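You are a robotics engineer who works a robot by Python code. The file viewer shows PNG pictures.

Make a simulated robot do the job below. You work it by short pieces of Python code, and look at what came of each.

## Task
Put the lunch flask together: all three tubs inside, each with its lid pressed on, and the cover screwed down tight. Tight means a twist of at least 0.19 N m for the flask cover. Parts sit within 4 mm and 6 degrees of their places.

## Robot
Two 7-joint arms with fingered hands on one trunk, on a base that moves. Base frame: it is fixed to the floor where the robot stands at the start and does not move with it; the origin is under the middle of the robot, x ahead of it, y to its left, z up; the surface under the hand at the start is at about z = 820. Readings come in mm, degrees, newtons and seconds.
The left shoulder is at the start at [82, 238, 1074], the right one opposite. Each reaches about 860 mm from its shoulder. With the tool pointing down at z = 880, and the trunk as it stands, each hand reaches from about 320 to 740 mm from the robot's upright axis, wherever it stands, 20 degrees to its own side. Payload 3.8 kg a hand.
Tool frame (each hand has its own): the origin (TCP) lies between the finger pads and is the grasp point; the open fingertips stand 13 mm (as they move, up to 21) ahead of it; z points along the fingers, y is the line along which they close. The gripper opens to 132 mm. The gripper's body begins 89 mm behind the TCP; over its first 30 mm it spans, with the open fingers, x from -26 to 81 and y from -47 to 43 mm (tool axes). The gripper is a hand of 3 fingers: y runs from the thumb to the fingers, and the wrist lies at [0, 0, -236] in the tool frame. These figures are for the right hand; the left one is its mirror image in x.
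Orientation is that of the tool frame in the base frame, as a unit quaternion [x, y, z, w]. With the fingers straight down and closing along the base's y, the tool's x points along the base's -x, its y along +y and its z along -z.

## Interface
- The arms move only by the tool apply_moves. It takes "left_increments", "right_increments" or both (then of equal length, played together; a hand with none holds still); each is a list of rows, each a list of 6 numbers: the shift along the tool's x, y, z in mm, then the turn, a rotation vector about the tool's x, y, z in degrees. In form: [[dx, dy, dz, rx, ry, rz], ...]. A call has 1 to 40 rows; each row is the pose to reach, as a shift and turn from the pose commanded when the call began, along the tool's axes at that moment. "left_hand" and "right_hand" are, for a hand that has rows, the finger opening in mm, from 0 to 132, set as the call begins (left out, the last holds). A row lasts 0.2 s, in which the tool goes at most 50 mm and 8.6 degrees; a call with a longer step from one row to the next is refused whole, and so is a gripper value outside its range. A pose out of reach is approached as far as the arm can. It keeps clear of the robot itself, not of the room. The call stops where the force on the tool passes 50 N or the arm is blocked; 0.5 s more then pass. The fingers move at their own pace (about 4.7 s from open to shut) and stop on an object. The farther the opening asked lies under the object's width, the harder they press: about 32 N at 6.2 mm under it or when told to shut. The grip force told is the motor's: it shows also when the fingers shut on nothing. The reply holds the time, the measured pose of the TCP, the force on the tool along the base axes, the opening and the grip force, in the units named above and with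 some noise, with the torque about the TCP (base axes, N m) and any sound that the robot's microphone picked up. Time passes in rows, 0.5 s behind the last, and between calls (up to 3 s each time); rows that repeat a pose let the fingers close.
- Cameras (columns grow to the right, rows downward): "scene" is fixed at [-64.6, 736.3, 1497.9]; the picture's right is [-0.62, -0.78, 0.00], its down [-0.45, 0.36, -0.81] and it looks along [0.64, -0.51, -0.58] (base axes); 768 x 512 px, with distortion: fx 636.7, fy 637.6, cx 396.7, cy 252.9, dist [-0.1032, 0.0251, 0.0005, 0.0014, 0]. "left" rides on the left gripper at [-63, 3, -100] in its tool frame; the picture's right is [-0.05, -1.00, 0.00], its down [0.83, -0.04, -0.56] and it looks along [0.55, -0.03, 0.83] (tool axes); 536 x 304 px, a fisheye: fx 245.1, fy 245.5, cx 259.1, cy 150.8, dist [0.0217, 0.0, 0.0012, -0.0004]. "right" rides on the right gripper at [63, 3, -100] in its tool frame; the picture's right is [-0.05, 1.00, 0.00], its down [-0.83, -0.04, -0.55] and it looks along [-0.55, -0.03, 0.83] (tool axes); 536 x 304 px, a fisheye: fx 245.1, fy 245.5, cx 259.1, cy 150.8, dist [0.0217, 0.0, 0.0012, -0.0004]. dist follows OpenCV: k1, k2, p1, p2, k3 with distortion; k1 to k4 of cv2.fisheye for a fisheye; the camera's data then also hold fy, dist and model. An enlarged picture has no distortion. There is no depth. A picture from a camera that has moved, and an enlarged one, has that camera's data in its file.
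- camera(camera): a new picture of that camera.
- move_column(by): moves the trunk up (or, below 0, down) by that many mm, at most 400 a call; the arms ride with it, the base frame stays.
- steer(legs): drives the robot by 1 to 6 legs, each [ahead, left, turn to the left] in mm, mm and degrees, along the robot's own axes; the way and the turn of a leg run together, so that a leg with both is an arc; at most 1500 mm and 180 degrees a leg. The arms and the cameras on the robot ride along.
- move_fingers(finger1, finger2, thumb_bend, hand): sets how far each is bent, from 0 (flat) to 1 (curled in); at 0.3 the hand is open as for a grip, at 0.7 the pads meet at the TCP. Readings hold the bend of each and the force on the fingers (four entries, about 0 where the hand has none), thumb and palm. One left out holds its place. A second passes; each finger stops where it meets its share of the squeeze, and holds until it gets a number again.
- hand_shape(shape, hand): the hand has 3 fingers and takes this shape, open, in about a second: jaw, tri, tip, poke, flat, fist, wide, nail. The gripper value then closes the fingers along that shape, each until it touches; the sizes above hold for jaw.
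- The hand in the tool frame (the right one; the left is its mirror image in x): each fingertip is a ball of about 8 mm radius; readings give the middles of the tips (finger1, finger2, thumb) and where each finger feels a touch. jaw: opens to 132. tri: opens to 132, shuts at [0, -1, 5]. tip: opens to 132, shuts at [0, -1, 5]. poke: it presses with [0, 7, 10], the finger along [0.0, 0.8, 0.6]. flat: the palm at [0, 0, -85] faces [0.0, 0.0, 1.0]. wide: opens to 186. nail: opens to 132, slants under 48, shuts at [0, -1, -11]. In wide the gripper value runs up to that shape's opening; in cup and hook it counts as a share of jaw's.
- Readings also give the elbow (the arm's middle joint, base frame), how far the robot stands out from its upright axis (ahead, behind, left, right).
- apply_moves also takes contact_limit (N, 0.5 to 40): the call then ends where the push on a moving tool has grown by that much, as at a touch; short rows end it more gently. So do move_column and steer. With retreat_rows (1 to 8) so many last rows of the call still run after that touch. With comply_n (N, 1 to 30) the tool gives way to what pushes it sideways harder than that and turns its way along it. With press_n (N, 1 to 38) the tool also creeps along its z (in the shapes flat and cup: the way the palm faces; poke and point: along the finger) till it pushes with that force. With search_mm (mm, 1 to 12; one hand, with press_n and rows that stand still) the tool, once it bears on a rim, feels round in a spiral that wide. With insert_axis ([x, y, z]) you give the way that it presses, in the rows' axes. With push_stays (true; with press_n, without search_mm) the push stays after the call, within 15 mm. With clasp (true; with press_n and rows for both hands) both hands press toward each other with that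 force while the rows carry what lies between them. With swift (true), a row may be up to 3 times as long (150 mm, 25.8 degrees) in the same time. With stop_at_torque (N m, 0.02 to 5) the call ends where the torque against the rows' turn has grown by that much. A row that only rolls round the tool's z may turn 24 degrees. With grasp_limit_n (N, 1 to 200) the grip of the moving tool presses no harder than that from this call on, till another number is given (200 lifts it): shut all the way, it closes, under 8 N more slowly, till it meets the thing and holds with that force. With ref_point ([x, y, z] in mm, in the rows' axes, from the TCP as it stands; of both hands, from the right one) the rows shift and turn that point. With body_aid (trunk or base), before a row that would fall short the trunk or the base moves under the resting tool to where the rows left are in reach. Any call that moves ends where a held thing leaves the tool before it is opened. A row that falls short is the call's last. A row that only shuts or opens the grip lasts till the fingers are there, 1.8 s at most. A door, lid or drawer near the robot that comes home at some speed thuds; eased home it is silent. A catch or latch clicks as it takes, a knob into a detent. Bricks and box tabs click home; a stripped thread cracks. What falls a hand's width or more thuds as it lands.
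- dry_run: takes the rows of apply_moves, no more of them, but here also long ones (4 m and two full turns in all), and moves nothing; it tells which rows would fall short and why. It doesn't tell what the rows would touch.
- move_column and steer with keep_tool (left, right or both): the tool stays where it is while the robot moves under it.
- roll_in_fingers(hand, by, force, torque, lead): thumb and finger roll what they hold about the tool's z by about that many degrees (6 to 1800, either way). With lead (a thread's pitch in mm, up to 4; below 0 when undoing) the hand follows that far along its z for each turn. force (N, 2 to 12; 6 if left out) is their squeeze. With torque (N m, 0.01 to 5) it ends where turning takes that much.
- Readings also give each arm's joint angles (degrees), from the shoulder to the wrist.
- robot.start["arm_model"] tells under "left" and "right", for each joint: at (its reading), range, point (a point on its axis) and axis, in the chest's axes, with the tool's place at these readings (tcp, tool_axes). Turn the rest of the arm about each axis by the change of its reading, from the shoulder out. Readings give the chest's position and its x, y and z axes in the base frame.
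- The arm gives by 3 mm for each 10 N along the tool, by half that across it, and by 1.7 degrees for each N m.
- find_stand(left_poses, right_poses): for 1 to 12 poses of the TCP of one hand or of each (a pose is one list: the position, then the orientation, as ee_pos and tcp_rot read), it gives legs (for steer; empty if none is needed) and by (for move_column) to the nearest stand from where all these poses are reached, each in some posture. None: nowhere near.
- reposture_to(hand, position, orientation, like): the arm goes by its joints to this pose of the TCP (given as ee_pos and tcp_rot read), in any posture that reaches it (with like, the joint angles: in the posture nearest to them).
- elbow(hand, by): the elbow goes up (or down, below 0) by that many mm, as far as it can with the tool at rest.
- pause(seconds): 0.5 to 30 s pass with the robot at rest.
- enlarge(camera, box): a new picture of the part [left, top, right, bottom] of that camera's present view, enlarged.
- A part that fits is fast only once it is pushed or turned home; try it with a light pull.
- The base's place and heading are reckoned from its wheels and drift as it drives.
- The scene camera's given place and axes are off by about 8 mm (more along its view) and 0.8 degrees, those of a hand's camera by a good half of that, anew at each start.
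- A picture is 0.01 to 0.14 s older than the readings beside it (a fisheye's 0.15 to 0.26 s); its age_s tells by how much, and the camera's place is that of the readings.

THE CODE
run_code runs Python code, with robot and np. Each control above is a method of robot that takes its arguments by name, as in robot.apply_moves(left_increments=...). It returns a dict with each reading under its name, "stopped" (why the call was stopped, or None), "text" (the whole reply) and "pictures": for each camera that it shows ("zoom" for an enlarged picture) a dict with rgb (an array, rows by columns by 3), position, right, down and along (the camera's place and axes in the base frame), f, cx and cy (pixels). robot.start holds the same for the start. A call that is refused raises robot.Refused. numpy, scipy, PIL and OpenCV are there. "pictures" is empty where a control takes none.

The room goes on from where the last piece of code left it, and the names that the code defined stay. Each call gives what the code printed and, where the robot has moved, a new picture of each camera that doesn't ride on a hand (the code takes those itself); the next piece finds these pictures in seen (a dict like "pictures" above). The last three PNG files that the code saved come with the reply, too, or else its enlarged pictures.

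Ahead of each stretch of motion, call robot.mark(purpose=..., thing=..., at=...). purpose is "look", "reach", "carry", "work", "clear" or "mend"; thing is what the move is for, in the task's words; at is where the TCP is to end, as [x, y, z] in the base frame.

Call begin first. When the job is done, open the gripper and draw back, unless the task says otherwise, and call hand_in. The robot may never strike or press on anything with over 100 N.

Request:
begin()

```text
The code runs in /workdir/runs/start0.
time: 0.0
left_ee_pos: [266.7, 399.7, 1117.3]
left_tcp_rot: [0.0, 1.0, 0.001, 0.0]
left_force: [0.0, -0.2, 0.1]
left_ft_torque: [-0.02, 0.0, -0.01]
left_gripper_width: 132.0
left_gripper_force: 0.0
left_shape: jaw
left_bend: [0.3, 0.3, 0.3]
left_finger forces: [0.0, 0.0, 0.0, 0.0, 0.0, 0.1]
left_fingertips: [[-12.8, 74.4, 5.4], [11.6, 73.5, 5.4], [-0.1, -74.8, 3.5]]
left_joint angles: [76.8, 146.0, -27.3, 117.7, -39.2, 99.5, -73.1]
left_elbow: [-16.7, 465.0, 1283.3]
right_ee_pos: [436.2, 62.4, 988.2]
right_tcp_rot: [0.0, 1.0, 0.0, 0.001]
right_force: [1.1, 0.0, -0.2]
right_ft_torque: [-0.04, 0.02, 0.0]
right_gripper_width: 131.9
right_gripper_force: 0.1
right_shape: jaw
right_bend: [0.3, 0.3, 0.3]
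right_finger forces: [0.1, 0.0, 0.0, 0.1, 0.1, 0.0]
right_fingertips: [[12.0, 74.7, 4.0], [-12.2, 74.1, 4.9], [0.0, -74.3, 3.7]]
right_joint angles: [115.1, 24.7, -49.4, 90.9, 90.2, -115.1, 0.9]
right_elbow: [409.3, -209.4, 1093.3]
trunk travel left (down, up): [-379.0, 103.0]
robot x, y, heading: [-0.3, -0.3, -0.1]
stands out: [487.0, 280.0, 541.0, 301.0]
chest position: [39.8, 0.1, 1077.8]
chest axes: [[0.8959, 0.0, -0.4443], [0.0, 1.0, 0.0], [0.4443, 0.0, 0.8959]]
at 0 s; pictures: scene
```

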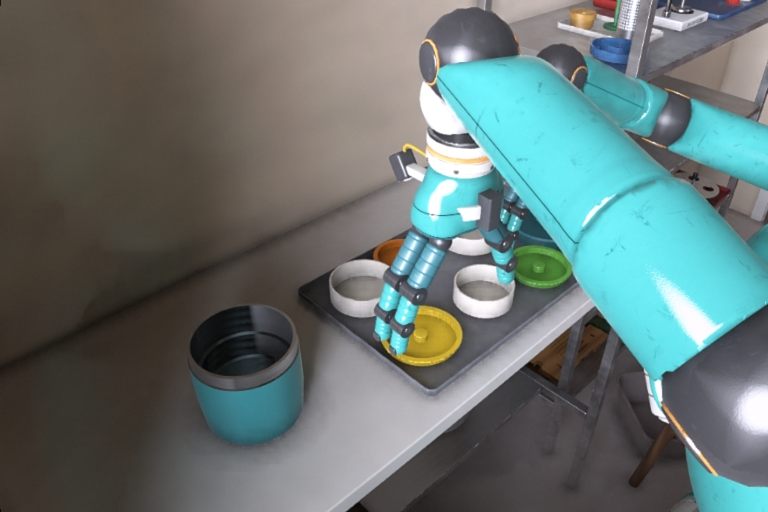

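```python
from PIL import Image
import json
def save(p,name,scale=1):
    im=Image.fromarray(np.asarray(p['rgb']).astype(np.uint8))
    if scale!=1: im=im.resize((int(im.width*scale),int(im.height*scale)),Image.LANCZOS)
    im.save(name)
print(robot.start.keys())
print(robot.start['arm_model'])
L0=robot.camera(camera='left'); R0=robot.camera(camera='right')
print(L0['text'])
for k,v in L0['pictures']['left'].items():
    if k!='rgb': print(k,v)
for k,v in R0['pictures']['right'].items():
    if k!='rgb': print(k,v)
for k,v in robot.start['pictures']['scene'].items():
    if k!='rgb': print(k,v)
save(L0['pictures']['left'],'l.png',2); save(R0['pictures']['right'],'r.png',2)
Z=robot.enlarge(camera='scene',box=[290,190,610,403]); save(Z['pictures']['zoom'],'z.png')
for k,v in Z['pictures']['zoom'].items():
    if k!='rgb': print(k,v)
print(Z['pictures']['zoom']['rgb'].shape)
```

```text
dict_keys(['stopped', 'text', 'time', 'left_ee_pos', 'left_tcp_rot', 'left_force', 'left_ft_torque', 'left_gripper_width', 'left_gripper_force', 'left_shape', 'left_bend', 'left_finger forces', 'left_fingertips', 'left_joint angles', 'left_elbow', 'right_ee_pos', 'right_tcp_rot', 'right_force', 'right_ft_torque', 'right_gripper_width', 'right_gripper_force', 'right_shape', 'right_bend', 'right_finger forces', 'right_fingertips', 'right_joint angles', 'right_elbow', 'trunk travel left (down, up)', 'robot x, y, heading', 'stands out', 'chest position', 'chest axes', 'pictures', 'arm_model'])
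{'left': {'at': [76.76, 146.02, -27.34, 117.68, -39.24, 99.51, -73.1], 'range': [[-66.0, 170.0], [-23.0, 147.0], [-147.0, 147.0], [2.0, 144.0], [-164.0, 164.0], [-115.0, 115.0], [-172.0, 172.0]], 'point': [[20.0, 173.9, 0.0], [39.9, 238.3, 15.0], [-19.2, 306.1, 50.6], [-140.6, 465.8, 158.1], [-75.5, 457.4, 233.2], [80.8, 399.3, 347.9], [105.2, 399.4, 298.6]], 'axis': [[0.0, -0.9553, -0.2955], [0.229, -0.2877, 0.9299], [0.6103, -0.7018, -0.3674], [0.5684, 0.711, -0.4139], [-0.7721, 0.2873, -0.5669], [0.2605, 0.9567, 0.13], [-0.4442, -0.0008, 0.8959]], 'slides': [False, False, False, False, False, False, False], 'tcp': [185.8, 399.5, 136.1], 'tool_axes': [[-0.8959, 0.0004, -0.4442], [0.0, 1.0, 0.0009], [0.4442, 0.0008, -0.8959]]}, 'right': {'at': [115.12, 24.72, -49.37, 90.89, 90.19, -115.11, 0.87], 'range': [[-66.0, 170.0], [-23.0, 147.0], [-147.0, 147.0], [2.0, 144.0], [-164.0, 164.0], [-115.0, 115.0], [-172.0, 172.0]], 'point': [[20.0, -173.9, 0.0], [38.5, -234.3, 27.8], [125.3, -234.4, 70.4], [322.3, -207.8, 181.2], [329.7, -121.2, 230.0], [289.2, 62.0, 305.8], [313.6, 62.0, 256.5]], 'axis': [[0.0, -0.9553, 0.2955], [0.4245, -0.2676, -0.865], [0.8976, -0.0009, 0.4408], [-0.3995, -0.4244, 0.8126], [-0.2002, 0.9054, 0.3744], [0.8959, 0.0145, 0.444], [0.444, 0.0, -0.896]], 'slides': [False, False, False, False, False, False, False], 'tcp': [394.2, 62.0, 94.0], 'tool_axes': [[-0.896, 0.0007, -0.444], [0.0006, 1.0, 0.0003], [0.444, 0.0, -0.896]]}}
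taken
position [ 329.1  400.7 1217.8]
right [ 0.0517 -0.9987 -0.0022]
down [-0.8305 -0.0443  0.5553]
along [-0.5547 -0.0268 -0.8316]
f 245.1
cx 259.1
cy 150.8
fy 245.5
dist [ 0.0217  0.      0.0012 -0.0004]
model fisheye
age_s 0.188
position [ 373.9   64.7 1088.2]
right [ 5.300e-02  9.986e-01 -3.000e-04]
down [ 0.8296 -0.0439  0.5567]
along [ 0.5558 -0.0298 -0.8307]
f 245.1
cx 259.1
cy 150.8
fy 245.5
dist [ 0.0217  0.      0.0012 -0.0004]
model fisheye
age_s 0.19
position [ -64.6  736.3 1497.9]
right [-0.6236 -0.7818  0.    ]
down [-0.4537  0.3619 -0.8143]
along [ 0.6366 -0.5078 -0.5804]
f 636.7
cx 396.7
cy 252.9
fy 637.6
dist [-0.1032  0.0251  0.0005  0.0014  0.    ]
model radial
age_s 0.075
position [ -64.6  736.3 1497.9]
right [-0.6236 -0.7818  0.    ]
down [-0.4537  0.3619 -0.8143]
along [ 0.6366 -0.5078 -0.5804]
f 1507.8
cx 254.9
cy 150.9
age_s 0.075
(512, 768, 3)
at 0 s; pictures: l.png, r.png, z.png
```

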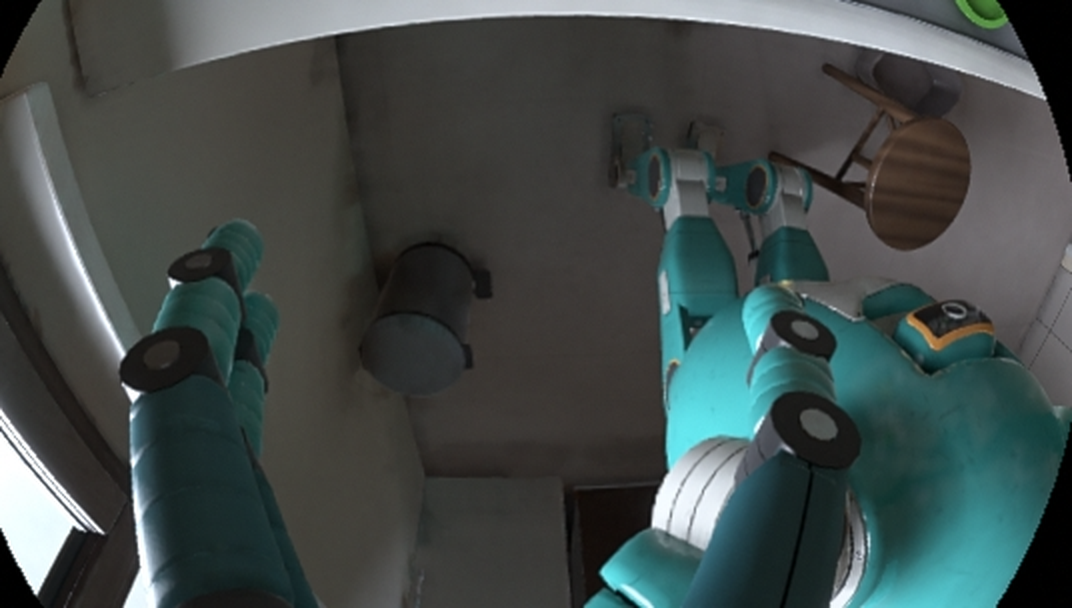

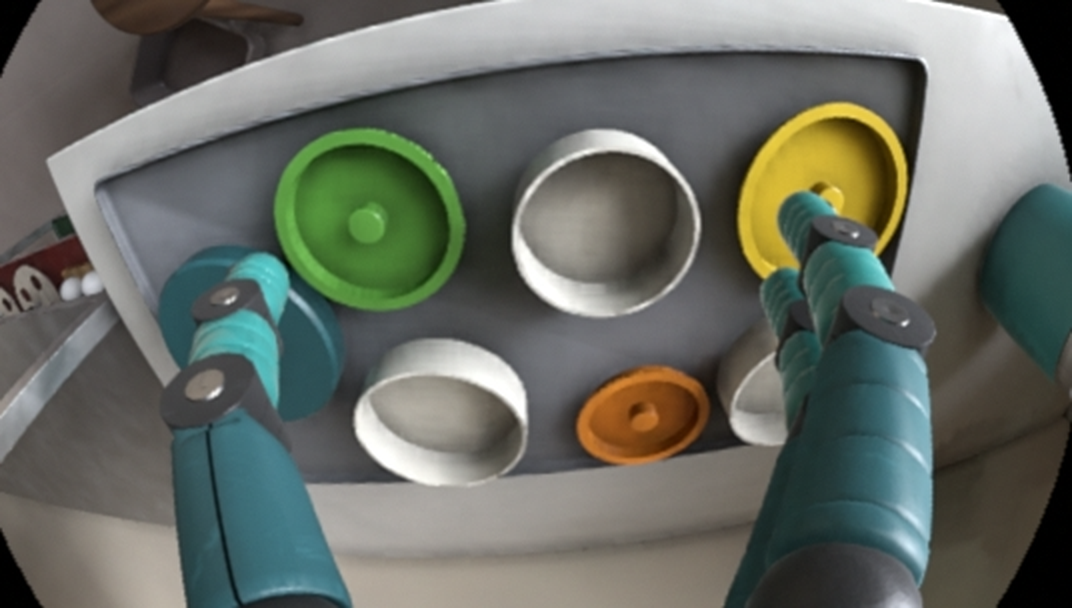

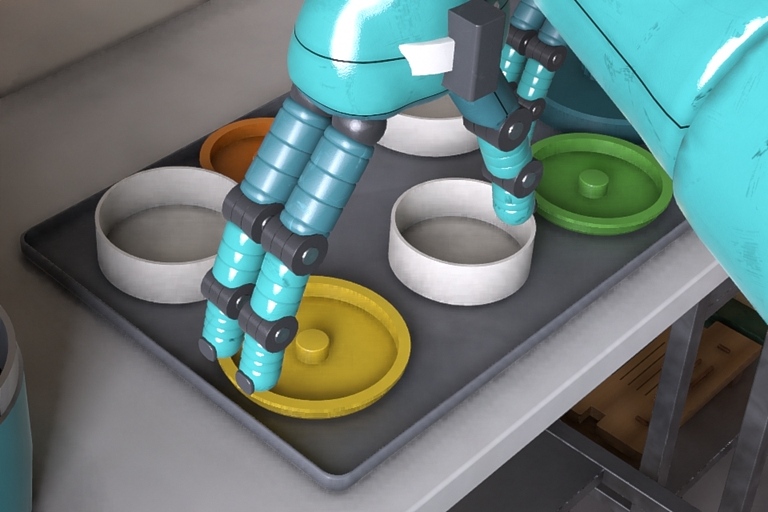

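```python
Zs={}
for n,b in {'flask':[150,280,360,460],'front':[370,240,590,387],'back':[310,215,470,322]}.items():
    Z=robot.enlarge(camera='scene',box=b); Zs[n]=Z['pictures']['zoom']; save(Zs[n],n+'.png')
    print(n,{k:v for k,v in Zs[n].items() if k in('f','cx','cy')},Zs[n]['rgb'].shape)
```

```text
flask {'f': 1759.0, 'cx': 785.2, 'cy': -74.9} (512, 768, 3)
front {'f': 2192.2, 'cx': 93.3, 'cy': 44.9} (512, 768, 3)
back {'f': 3041.9, 'cx': 416.4, 'cy': 181.2} (512, 768, 3)
at 0 s; pictures: flask.png, front.png, back.png
```

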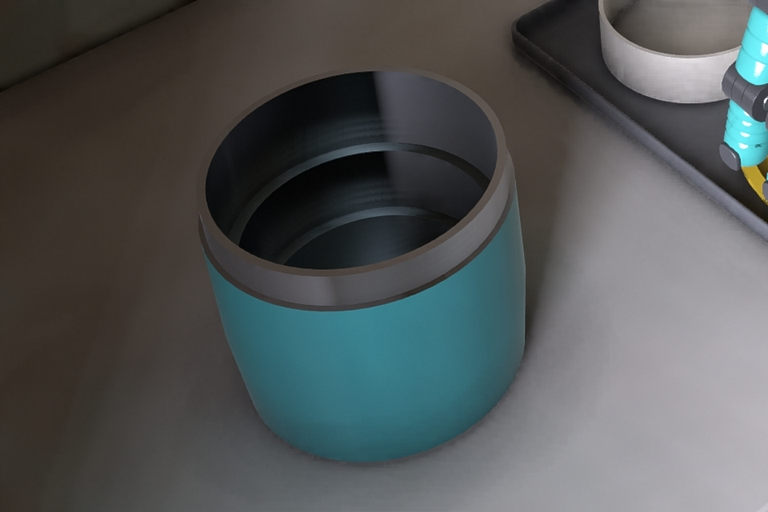

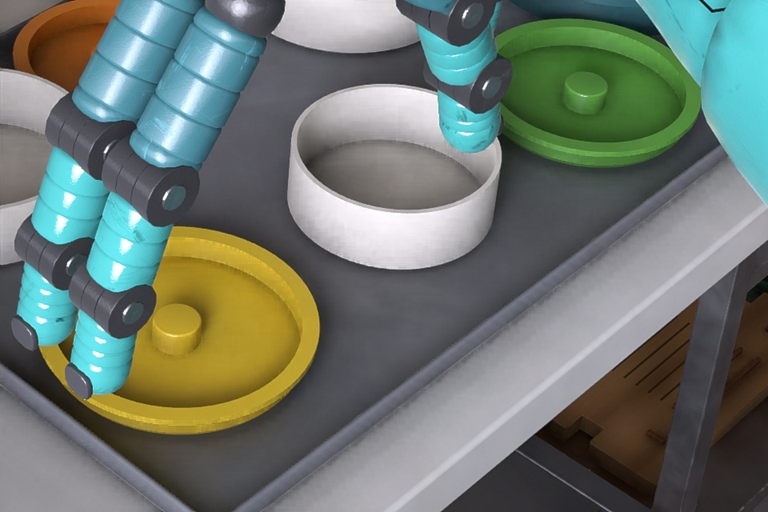

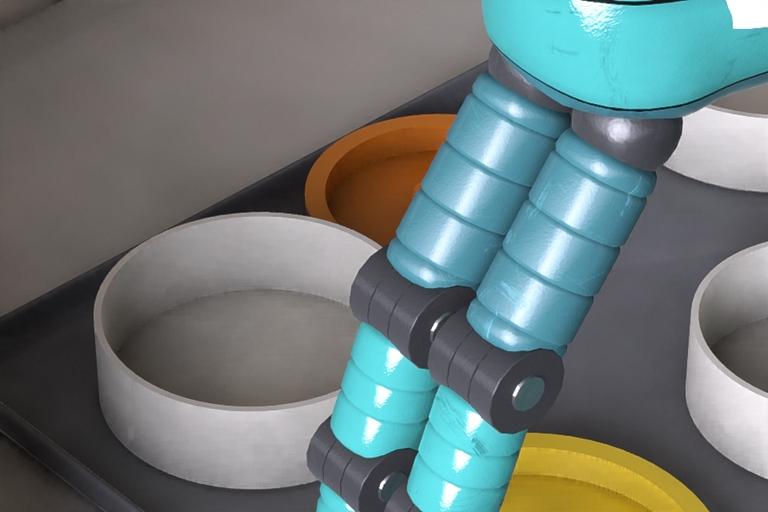

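```python
for n,b in {'rA':[60,50,270,220],'rB':[160,50,370,250],'rC':[270,40,470,240]}.items():
    Z=robot.enlarge(camera='right',box=b); Zs[n]=Z['pictures']['zoom']; save(Zs[n],n+'.png')
    print(n,{k:v for k,v in Zs[n].items() if k !='rgb'},Zs[n]['rgb'].shape)
```

```text
rA {'position': array([ 373.9,   64.7, 1088.2]), 'right': array([ 5.300e-02,  9.986e-01, -3.000e-04]), 'down': array([ 0.8296, -0.0439,  0.5567]), 'along': array([ 0.5558, -0.0298, -0.8307]), 'f': 462.8, 'cx': 514.1, 'cy': 312.1, 'age_s': 0.19} (536, 536, 3)
rB {'position': array([ 373.9,   64.7, 1088.2]), 'right': array([ 5.300e-02,  9.986e-01, -3.000e-04]), 'down': array([ 0.8296, -0.0439,  0.5567]), 'along': array([ 0.5558, -0.0298, -0.8307]), 'f': 555.1, 'cx': 250.8, 'cy': 270.1, 'age_s': 0.19} (536, 536, 3)
rC {'position': array([ 373.9,   64.7, 1088.2]), 'right': array([ 5.300e-02,  9.986e-01, -3.000e-04]), 'down': array([ 0.8296, -0.0439,  0.5567]), 'along': array([ 0.5558, -0.0298, -0.8307]), 'f': 446.6, 'cx': -20.0, 'cy': 300.2, 'age_s': 0.19} (536, 536, 3)
at 0 s; pictures: rA.png, rB.png, rC.png
```

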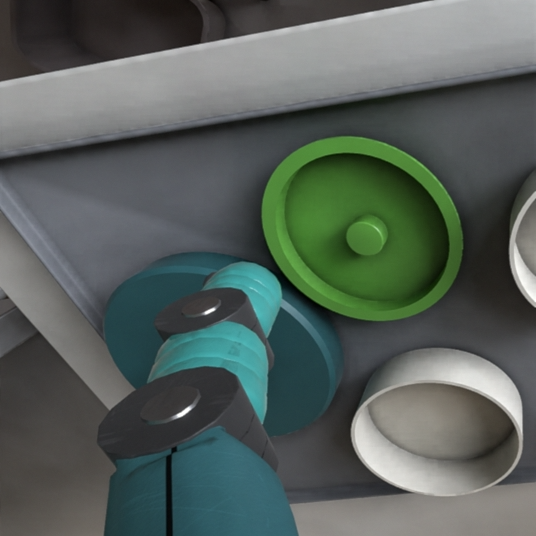

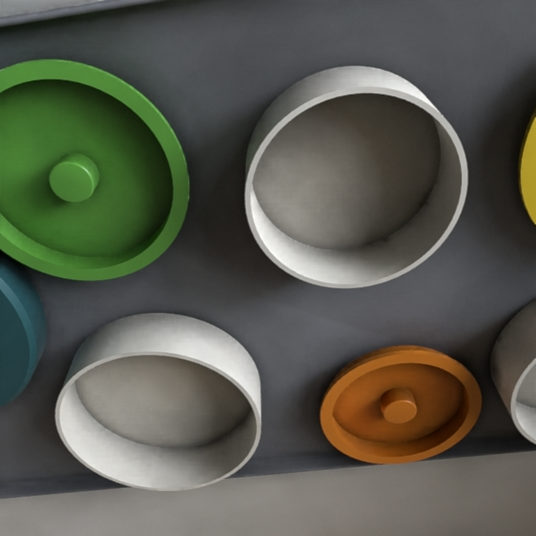

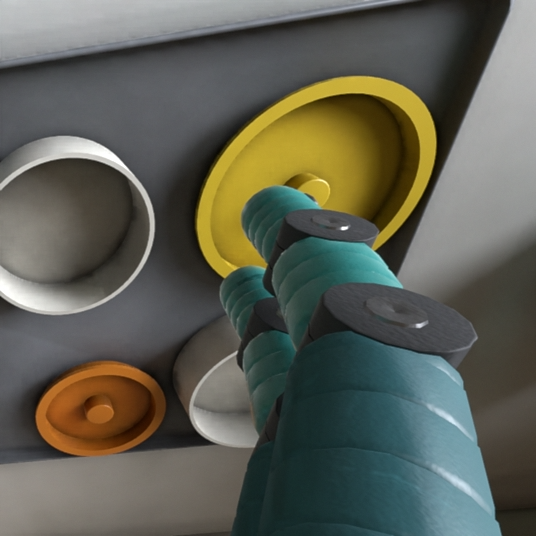

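```python
import cv2
from scipy.spatial.transform import Rotation as Rot
from scipy.optimize import least_squares
from scipy import ndimage as ndi
def camR(p):
    R=np.array([p['right'],p['down'],p['along']],float)
    U,_,V=np.linalg.svd(R); return U@V
def proj(p,X):
    X=np.atleast_2d(np.asarray(X,float))
    Y=(X-np.asarray(p['position']))@camR(p).T
    fx=p['f']; fy=p.get('fy',fx); m=p.get('model',None)
    if m=='fisheye':
        r=np.hypot(Y[:,0],Y[:,1]); th=np.arctan2(r,Y[:,2]); k=p['dist']
        td=th*(1+k[0]*th**2+k[1]*th**4+k[2]*th**6+k[3]*th**8)
        x=Y[:,0]/np.maximum(r,1e-9)*td; y=Y[:,1]/np.maximum(r,1e-9)*td
    else:
        x=Y[:,0]/Y[:,2]; y=Y[:,1]/Y[:,2]
        if m=='radial':
            k1,k2,p1,p2,k3=p['dist']; r2=x*x+y*y; s=1+k1*r2+k2*r2**2+k3*r2**3
            x,y=x*s+2*p1*x*y+p2*(r2+2*x*x), y*s+p1*(r2+2*y*y)+2*p2*x*y
    return np.c_[fx*x+p['cx'],fy*y+p['cy']]
def ray(p,uv):
    uv=np.atleast_2d(np.asarray(uv,float))
    fx=p['f']; fy=p.get('fy',fx); m=p.get('model',None)
    x=(uv[:,0]-p['cx'])/fx; y=(uv[:,1]-p['cy'])/fy
    if m=='fisheye':
        td=np.hypot(x,y); th=td.copy(); k=p['dist']
        for i in range(20): th=td/(1+k[0]*th**2+k[1]*th**4+k[2]*th**6+k[3]*th**8)
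        d=np.c_[x/np.maximum(td,1e-9)*np.sin(th),y/np.maximum(td,1e-9)*np.sin(th),np.cos(th)]
    else:
        if m=='radial':
            q=cv2.undistortPoints(np.c_[x,y].reshape(-1,1,2),np.eye(3),np.array(p['dist'])).reshape(-1,2); x,y=q[:,0],q[:,1]
        d=np.c_[x,y,np.ones_like(x)]; d/=np.linalg.norm(d,axis=1)[:,None]
    return d@camR(p)
def onz(p,uv,z):
    d=ray(p,uv); o=np.asarray(p['position'],float)
    return o+d*((z-o[2])/d[:,2])[:,None]
def circ(c,r,n=90,a0=0,a1=360):
    a=np.radians(np.linspace(a0,a1,n,endpoint=False)); return np.c_[c[0]+r*np.cos(a),c[1]+r*np.sin(a),np.full(n,c[2])]
def fitc(P):
    A=np.c_[2*P[:,0],2*P[:,1],np.ones(len(P))]; s=np.linalg.lstsq(A,P[:,0]**2+P[:,1]**2,rcond=None)[0]
    r=np.sqrt(s[2]+s[0]**2+s[1]**2); return np.array([s[0],s[1],r,np.std(np.hypot(P[:,0]-s[0],P[:,1]-s[1])-r)])
def tri(obs):
    A=np.zeros((3,3));b=np.zeros(3)
    for p,uv in obs:
        d=ray(p,uv)[0];M=np.eye(3)-np.outer(d,d);A+=M;b+=M@np.asarray(p['position'])
    X=np.linalg.solve(A,b)
    return X,[np.linalg.norm(np.cross(X-p['position'],ray(p,uv)[0])) for p,uv in obs]
np.set_printoptions(precision=2,suppress=True,linewidth=150)
print('green knob',tri([(Zs['front'],(585,85)),(Zs['rB'],(72,181))]))
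print('yellow knob',tri([(Zs['front'],(177,320)),(Zs['rC'],(310,193))]))
for z in (835,845,855,865):
    print(z,'tub front scene',fitc(onz(Zs['front'],[(290,148),(395,85),(502,155),(400,213),(320,105),(315,186),(470,196)],z)),
     'hand',fitc(onz(Zs['rB'],[(245,195),(360,87),(468,175),(350,289),(280,123),(437,112),(272,258),(436,252)],z)))
for z in (930,940,950,960,970):
    print(z,'flask rim outer',fitc(onz(Zs['flask'],[(197,190),(380,68),(507,150),(325,277),(230,128),(470,92),(460,233),(235,250)],z)))
for z in (810,820,830):
    print(z,'flask base',fitc(onz(Zs['flask'],[(262,420),(300,451),(360,464),(420,456),(480,427),(520,375)],z)))
```

```text
green knob (array([493.15, -36.4 , 818.  ]), [np.float64(0.11925397568709788), np.float64(0.11925397568728821)])
yellow knob (array([478.74, 255.65, 831.48]), [np.float64(0.5114764878559266), np.float64(0.5114764878558244)])
835 tub front scene [503.11  94.58  50.47   1.31] hand [502.95 111.    55.66   0.49]
845 tub front scene [494.55 104.26  49.71   1.29] hand [497.85 109.17  53.47   0.47]
855 tub front scene [485.98 113.94  48.95   1.27] hand [492.75 107.34  51.27   0.45]
865 tub front scene [477.42 123.62  48.19   1.25] hand [487.66 105.51  49.07   0.43]
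930 flask rim outer [532.48 516.83  70.11   0.73]
940 flask rim outer [521.96 520.7   68.87   0.71]
950 flask rim outer [511.45 524.56  67.64   0.7 ]
960 flask rim outer [500.94 528.42  66.41   0.69]
970 flask rim outer [490.42 532.29  65.17   0.67]
810 flask base [525.23 519.6   69.07   0.42]
820 flask base [516.65 522.75  68.07   0.41]
830 flask base [508.08 525.9   67.06   0.41]
at 0 s; pictures: none, as the robot has not moved
```

```python
def zoom(cam,c,w,name,h=None):
    if h is None: h=w*2/3 if cam=='scene' else w
    b=[c[0]-w/2,c[1]-h/2,c[0]+w/2,c[1]+h/2]
    Z=robot.enlarge(camera=cam,box=[int(round(v)) for v in b]); Zs[name]=Z['pictures']['zoom']; Zs[name]['cam']=cam
    return Zs[name]
zoom('scene',(362,288),110,'s_tubC'); zoom('scene',(484,290),110,'s_tubA'); zoom('scene',(423,336),110,'s_yel')
zoom('scene',(540,255),110,'s_grn'); zoom('scene',(470,245),110,'s_tubB'); zoom('scene',(245,350),160,'s_flT'); zoom('scene',(250,410),160,'s_flB')
save(Zs['s_grn'],'a.png',1.5);save(Zs['s_yel'],'b.png',1.5);save(Zs['s_flT'],'c.png',1.5)
```

```text
at 0 s; pictures: a.png, b.png, c.png
```

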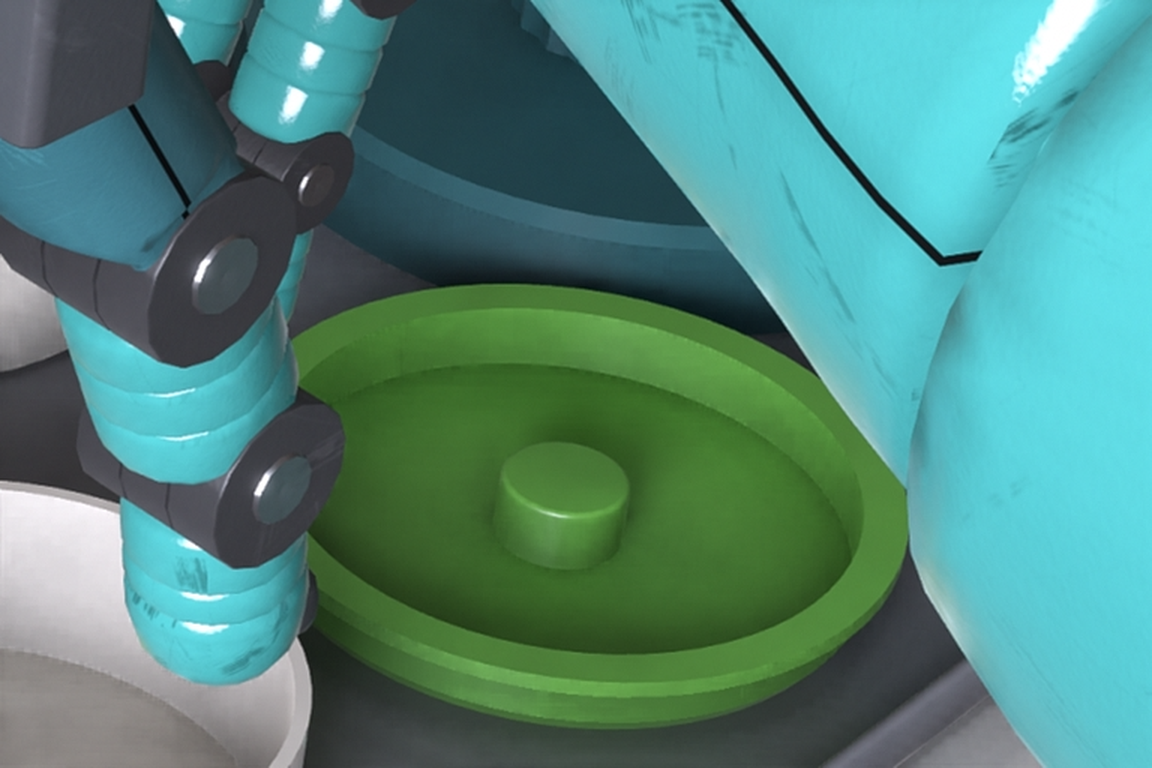

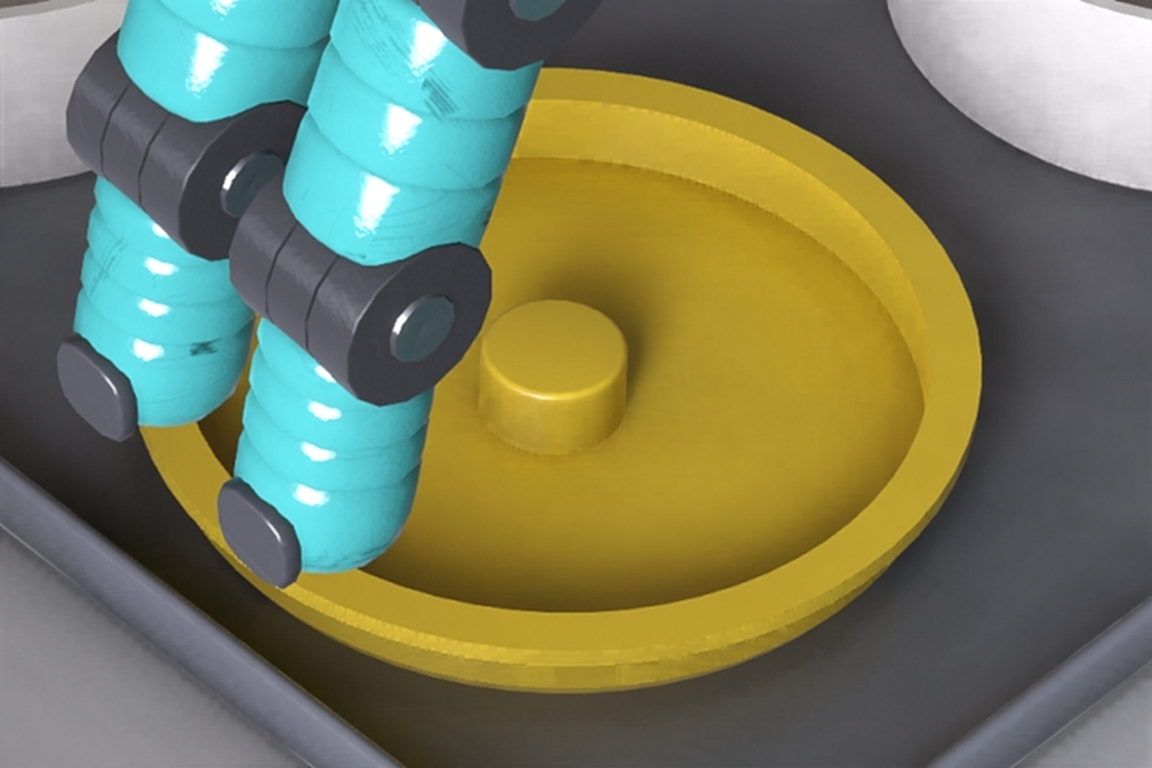

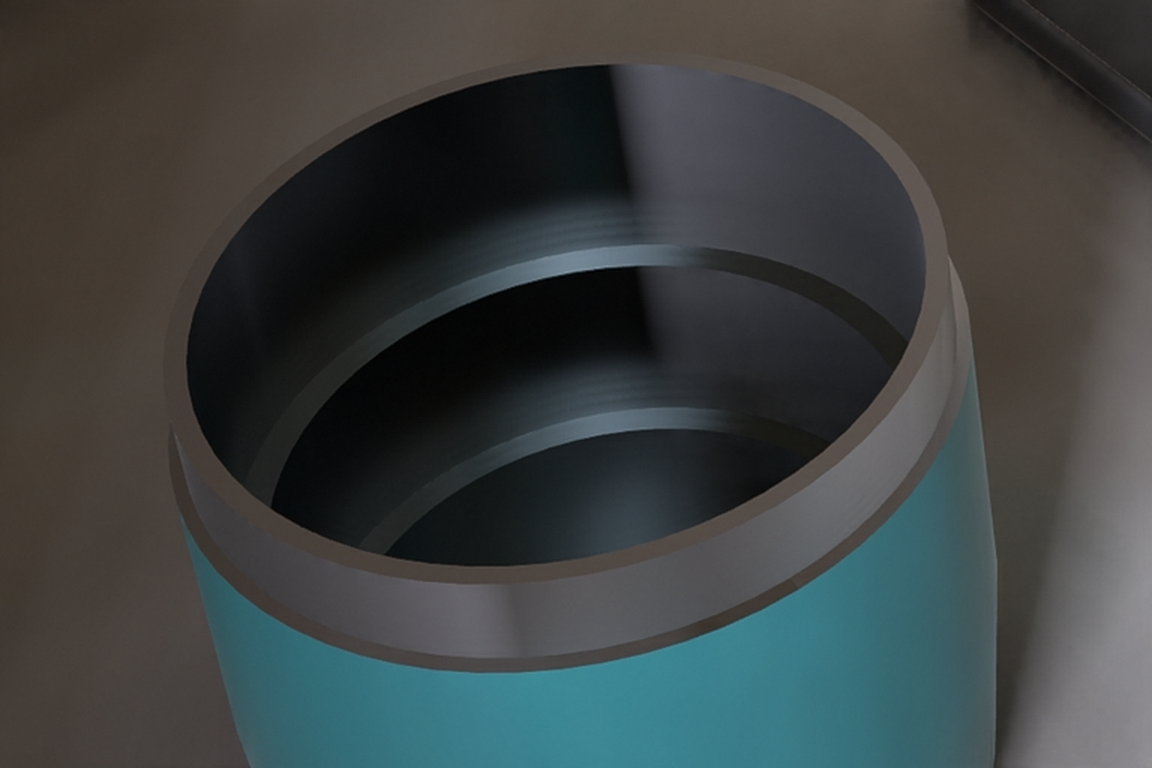

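```python
zoom('right',(185,110),104,'r_grn'); zoom('right',(303,111),104,'r_tubA'); zoom('right',(412,97),104,'r_yel')
zoom('right',(220,206),100,'r_tubB'); zoom('right',(322,207),80,'r_org'); zoom('right',(385,192),80,'r_tubC'); zoom('right',(126,167),110,'r_cov'); zoom('right',(495,140),80,'r_fl',h=110)
save(Zs['r_grn'],'a.png',1.5);save(Zs['r_org'],'b.png',1.5);save(Zs['r_cov'],'c.png',1.5)
```

```text
at 0 s; pictures: a.png, b.png, c.png
```

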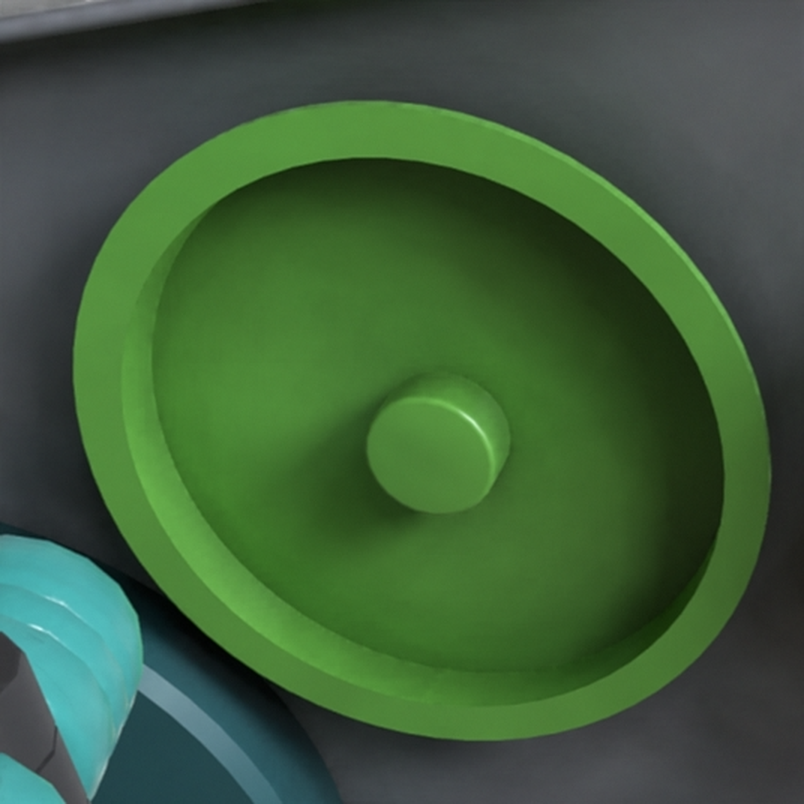

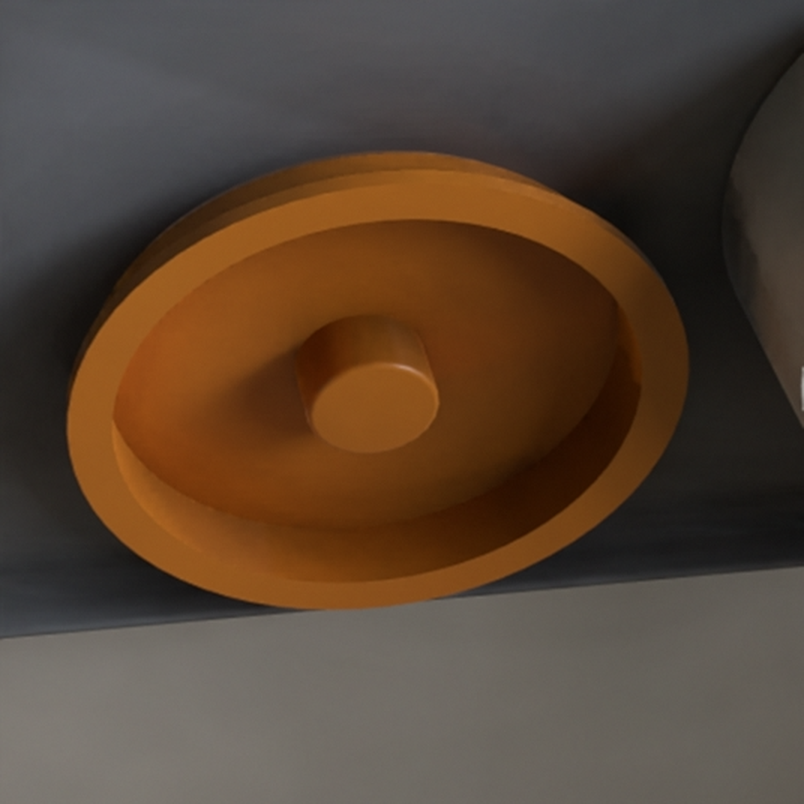

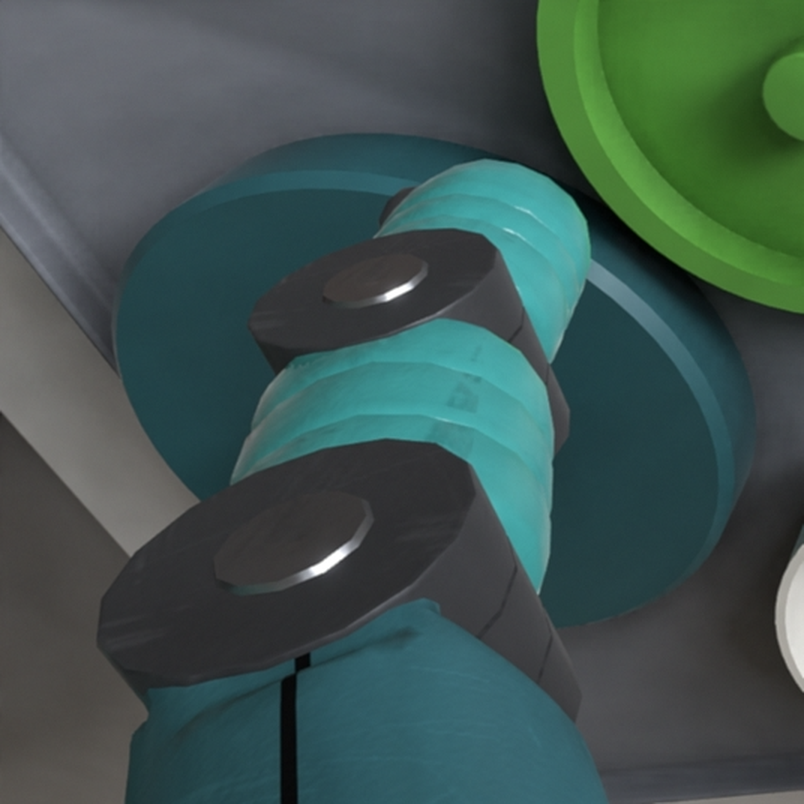

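```python
def mont(names,fn,cols=2):
    ims=[np.asarray(Zs[n]['rgb'] if isinstance(n,str) else n).astype(np.uint8) for n in names]
    h=max(i.shape[0] for i in ims);w=max(i.shape[1] for i in ims);rows=(len(ims)+cols-1)//cols
    M=np.zeros((rows*h,cols*w,3),np.uint8)
    for k,i in enumerate(ims): M[(k//cols)*h:(k//cols)*h+i.shape[0],(k%cols)*w:(k%cols)*w+i.shape[1]]=i
    Image.fromarray(M).save(fn)
mont(['s_tubA','s_tubC','s_tubB','s_flB'],'a.png'); mont(['r_tubA','r_tubB','r_tubC','r_yel'],'b.png'); mont(['r_fl'],'c.png',1)
```

```text
at 0 s; pictures: a.png, b.png, c.png
```

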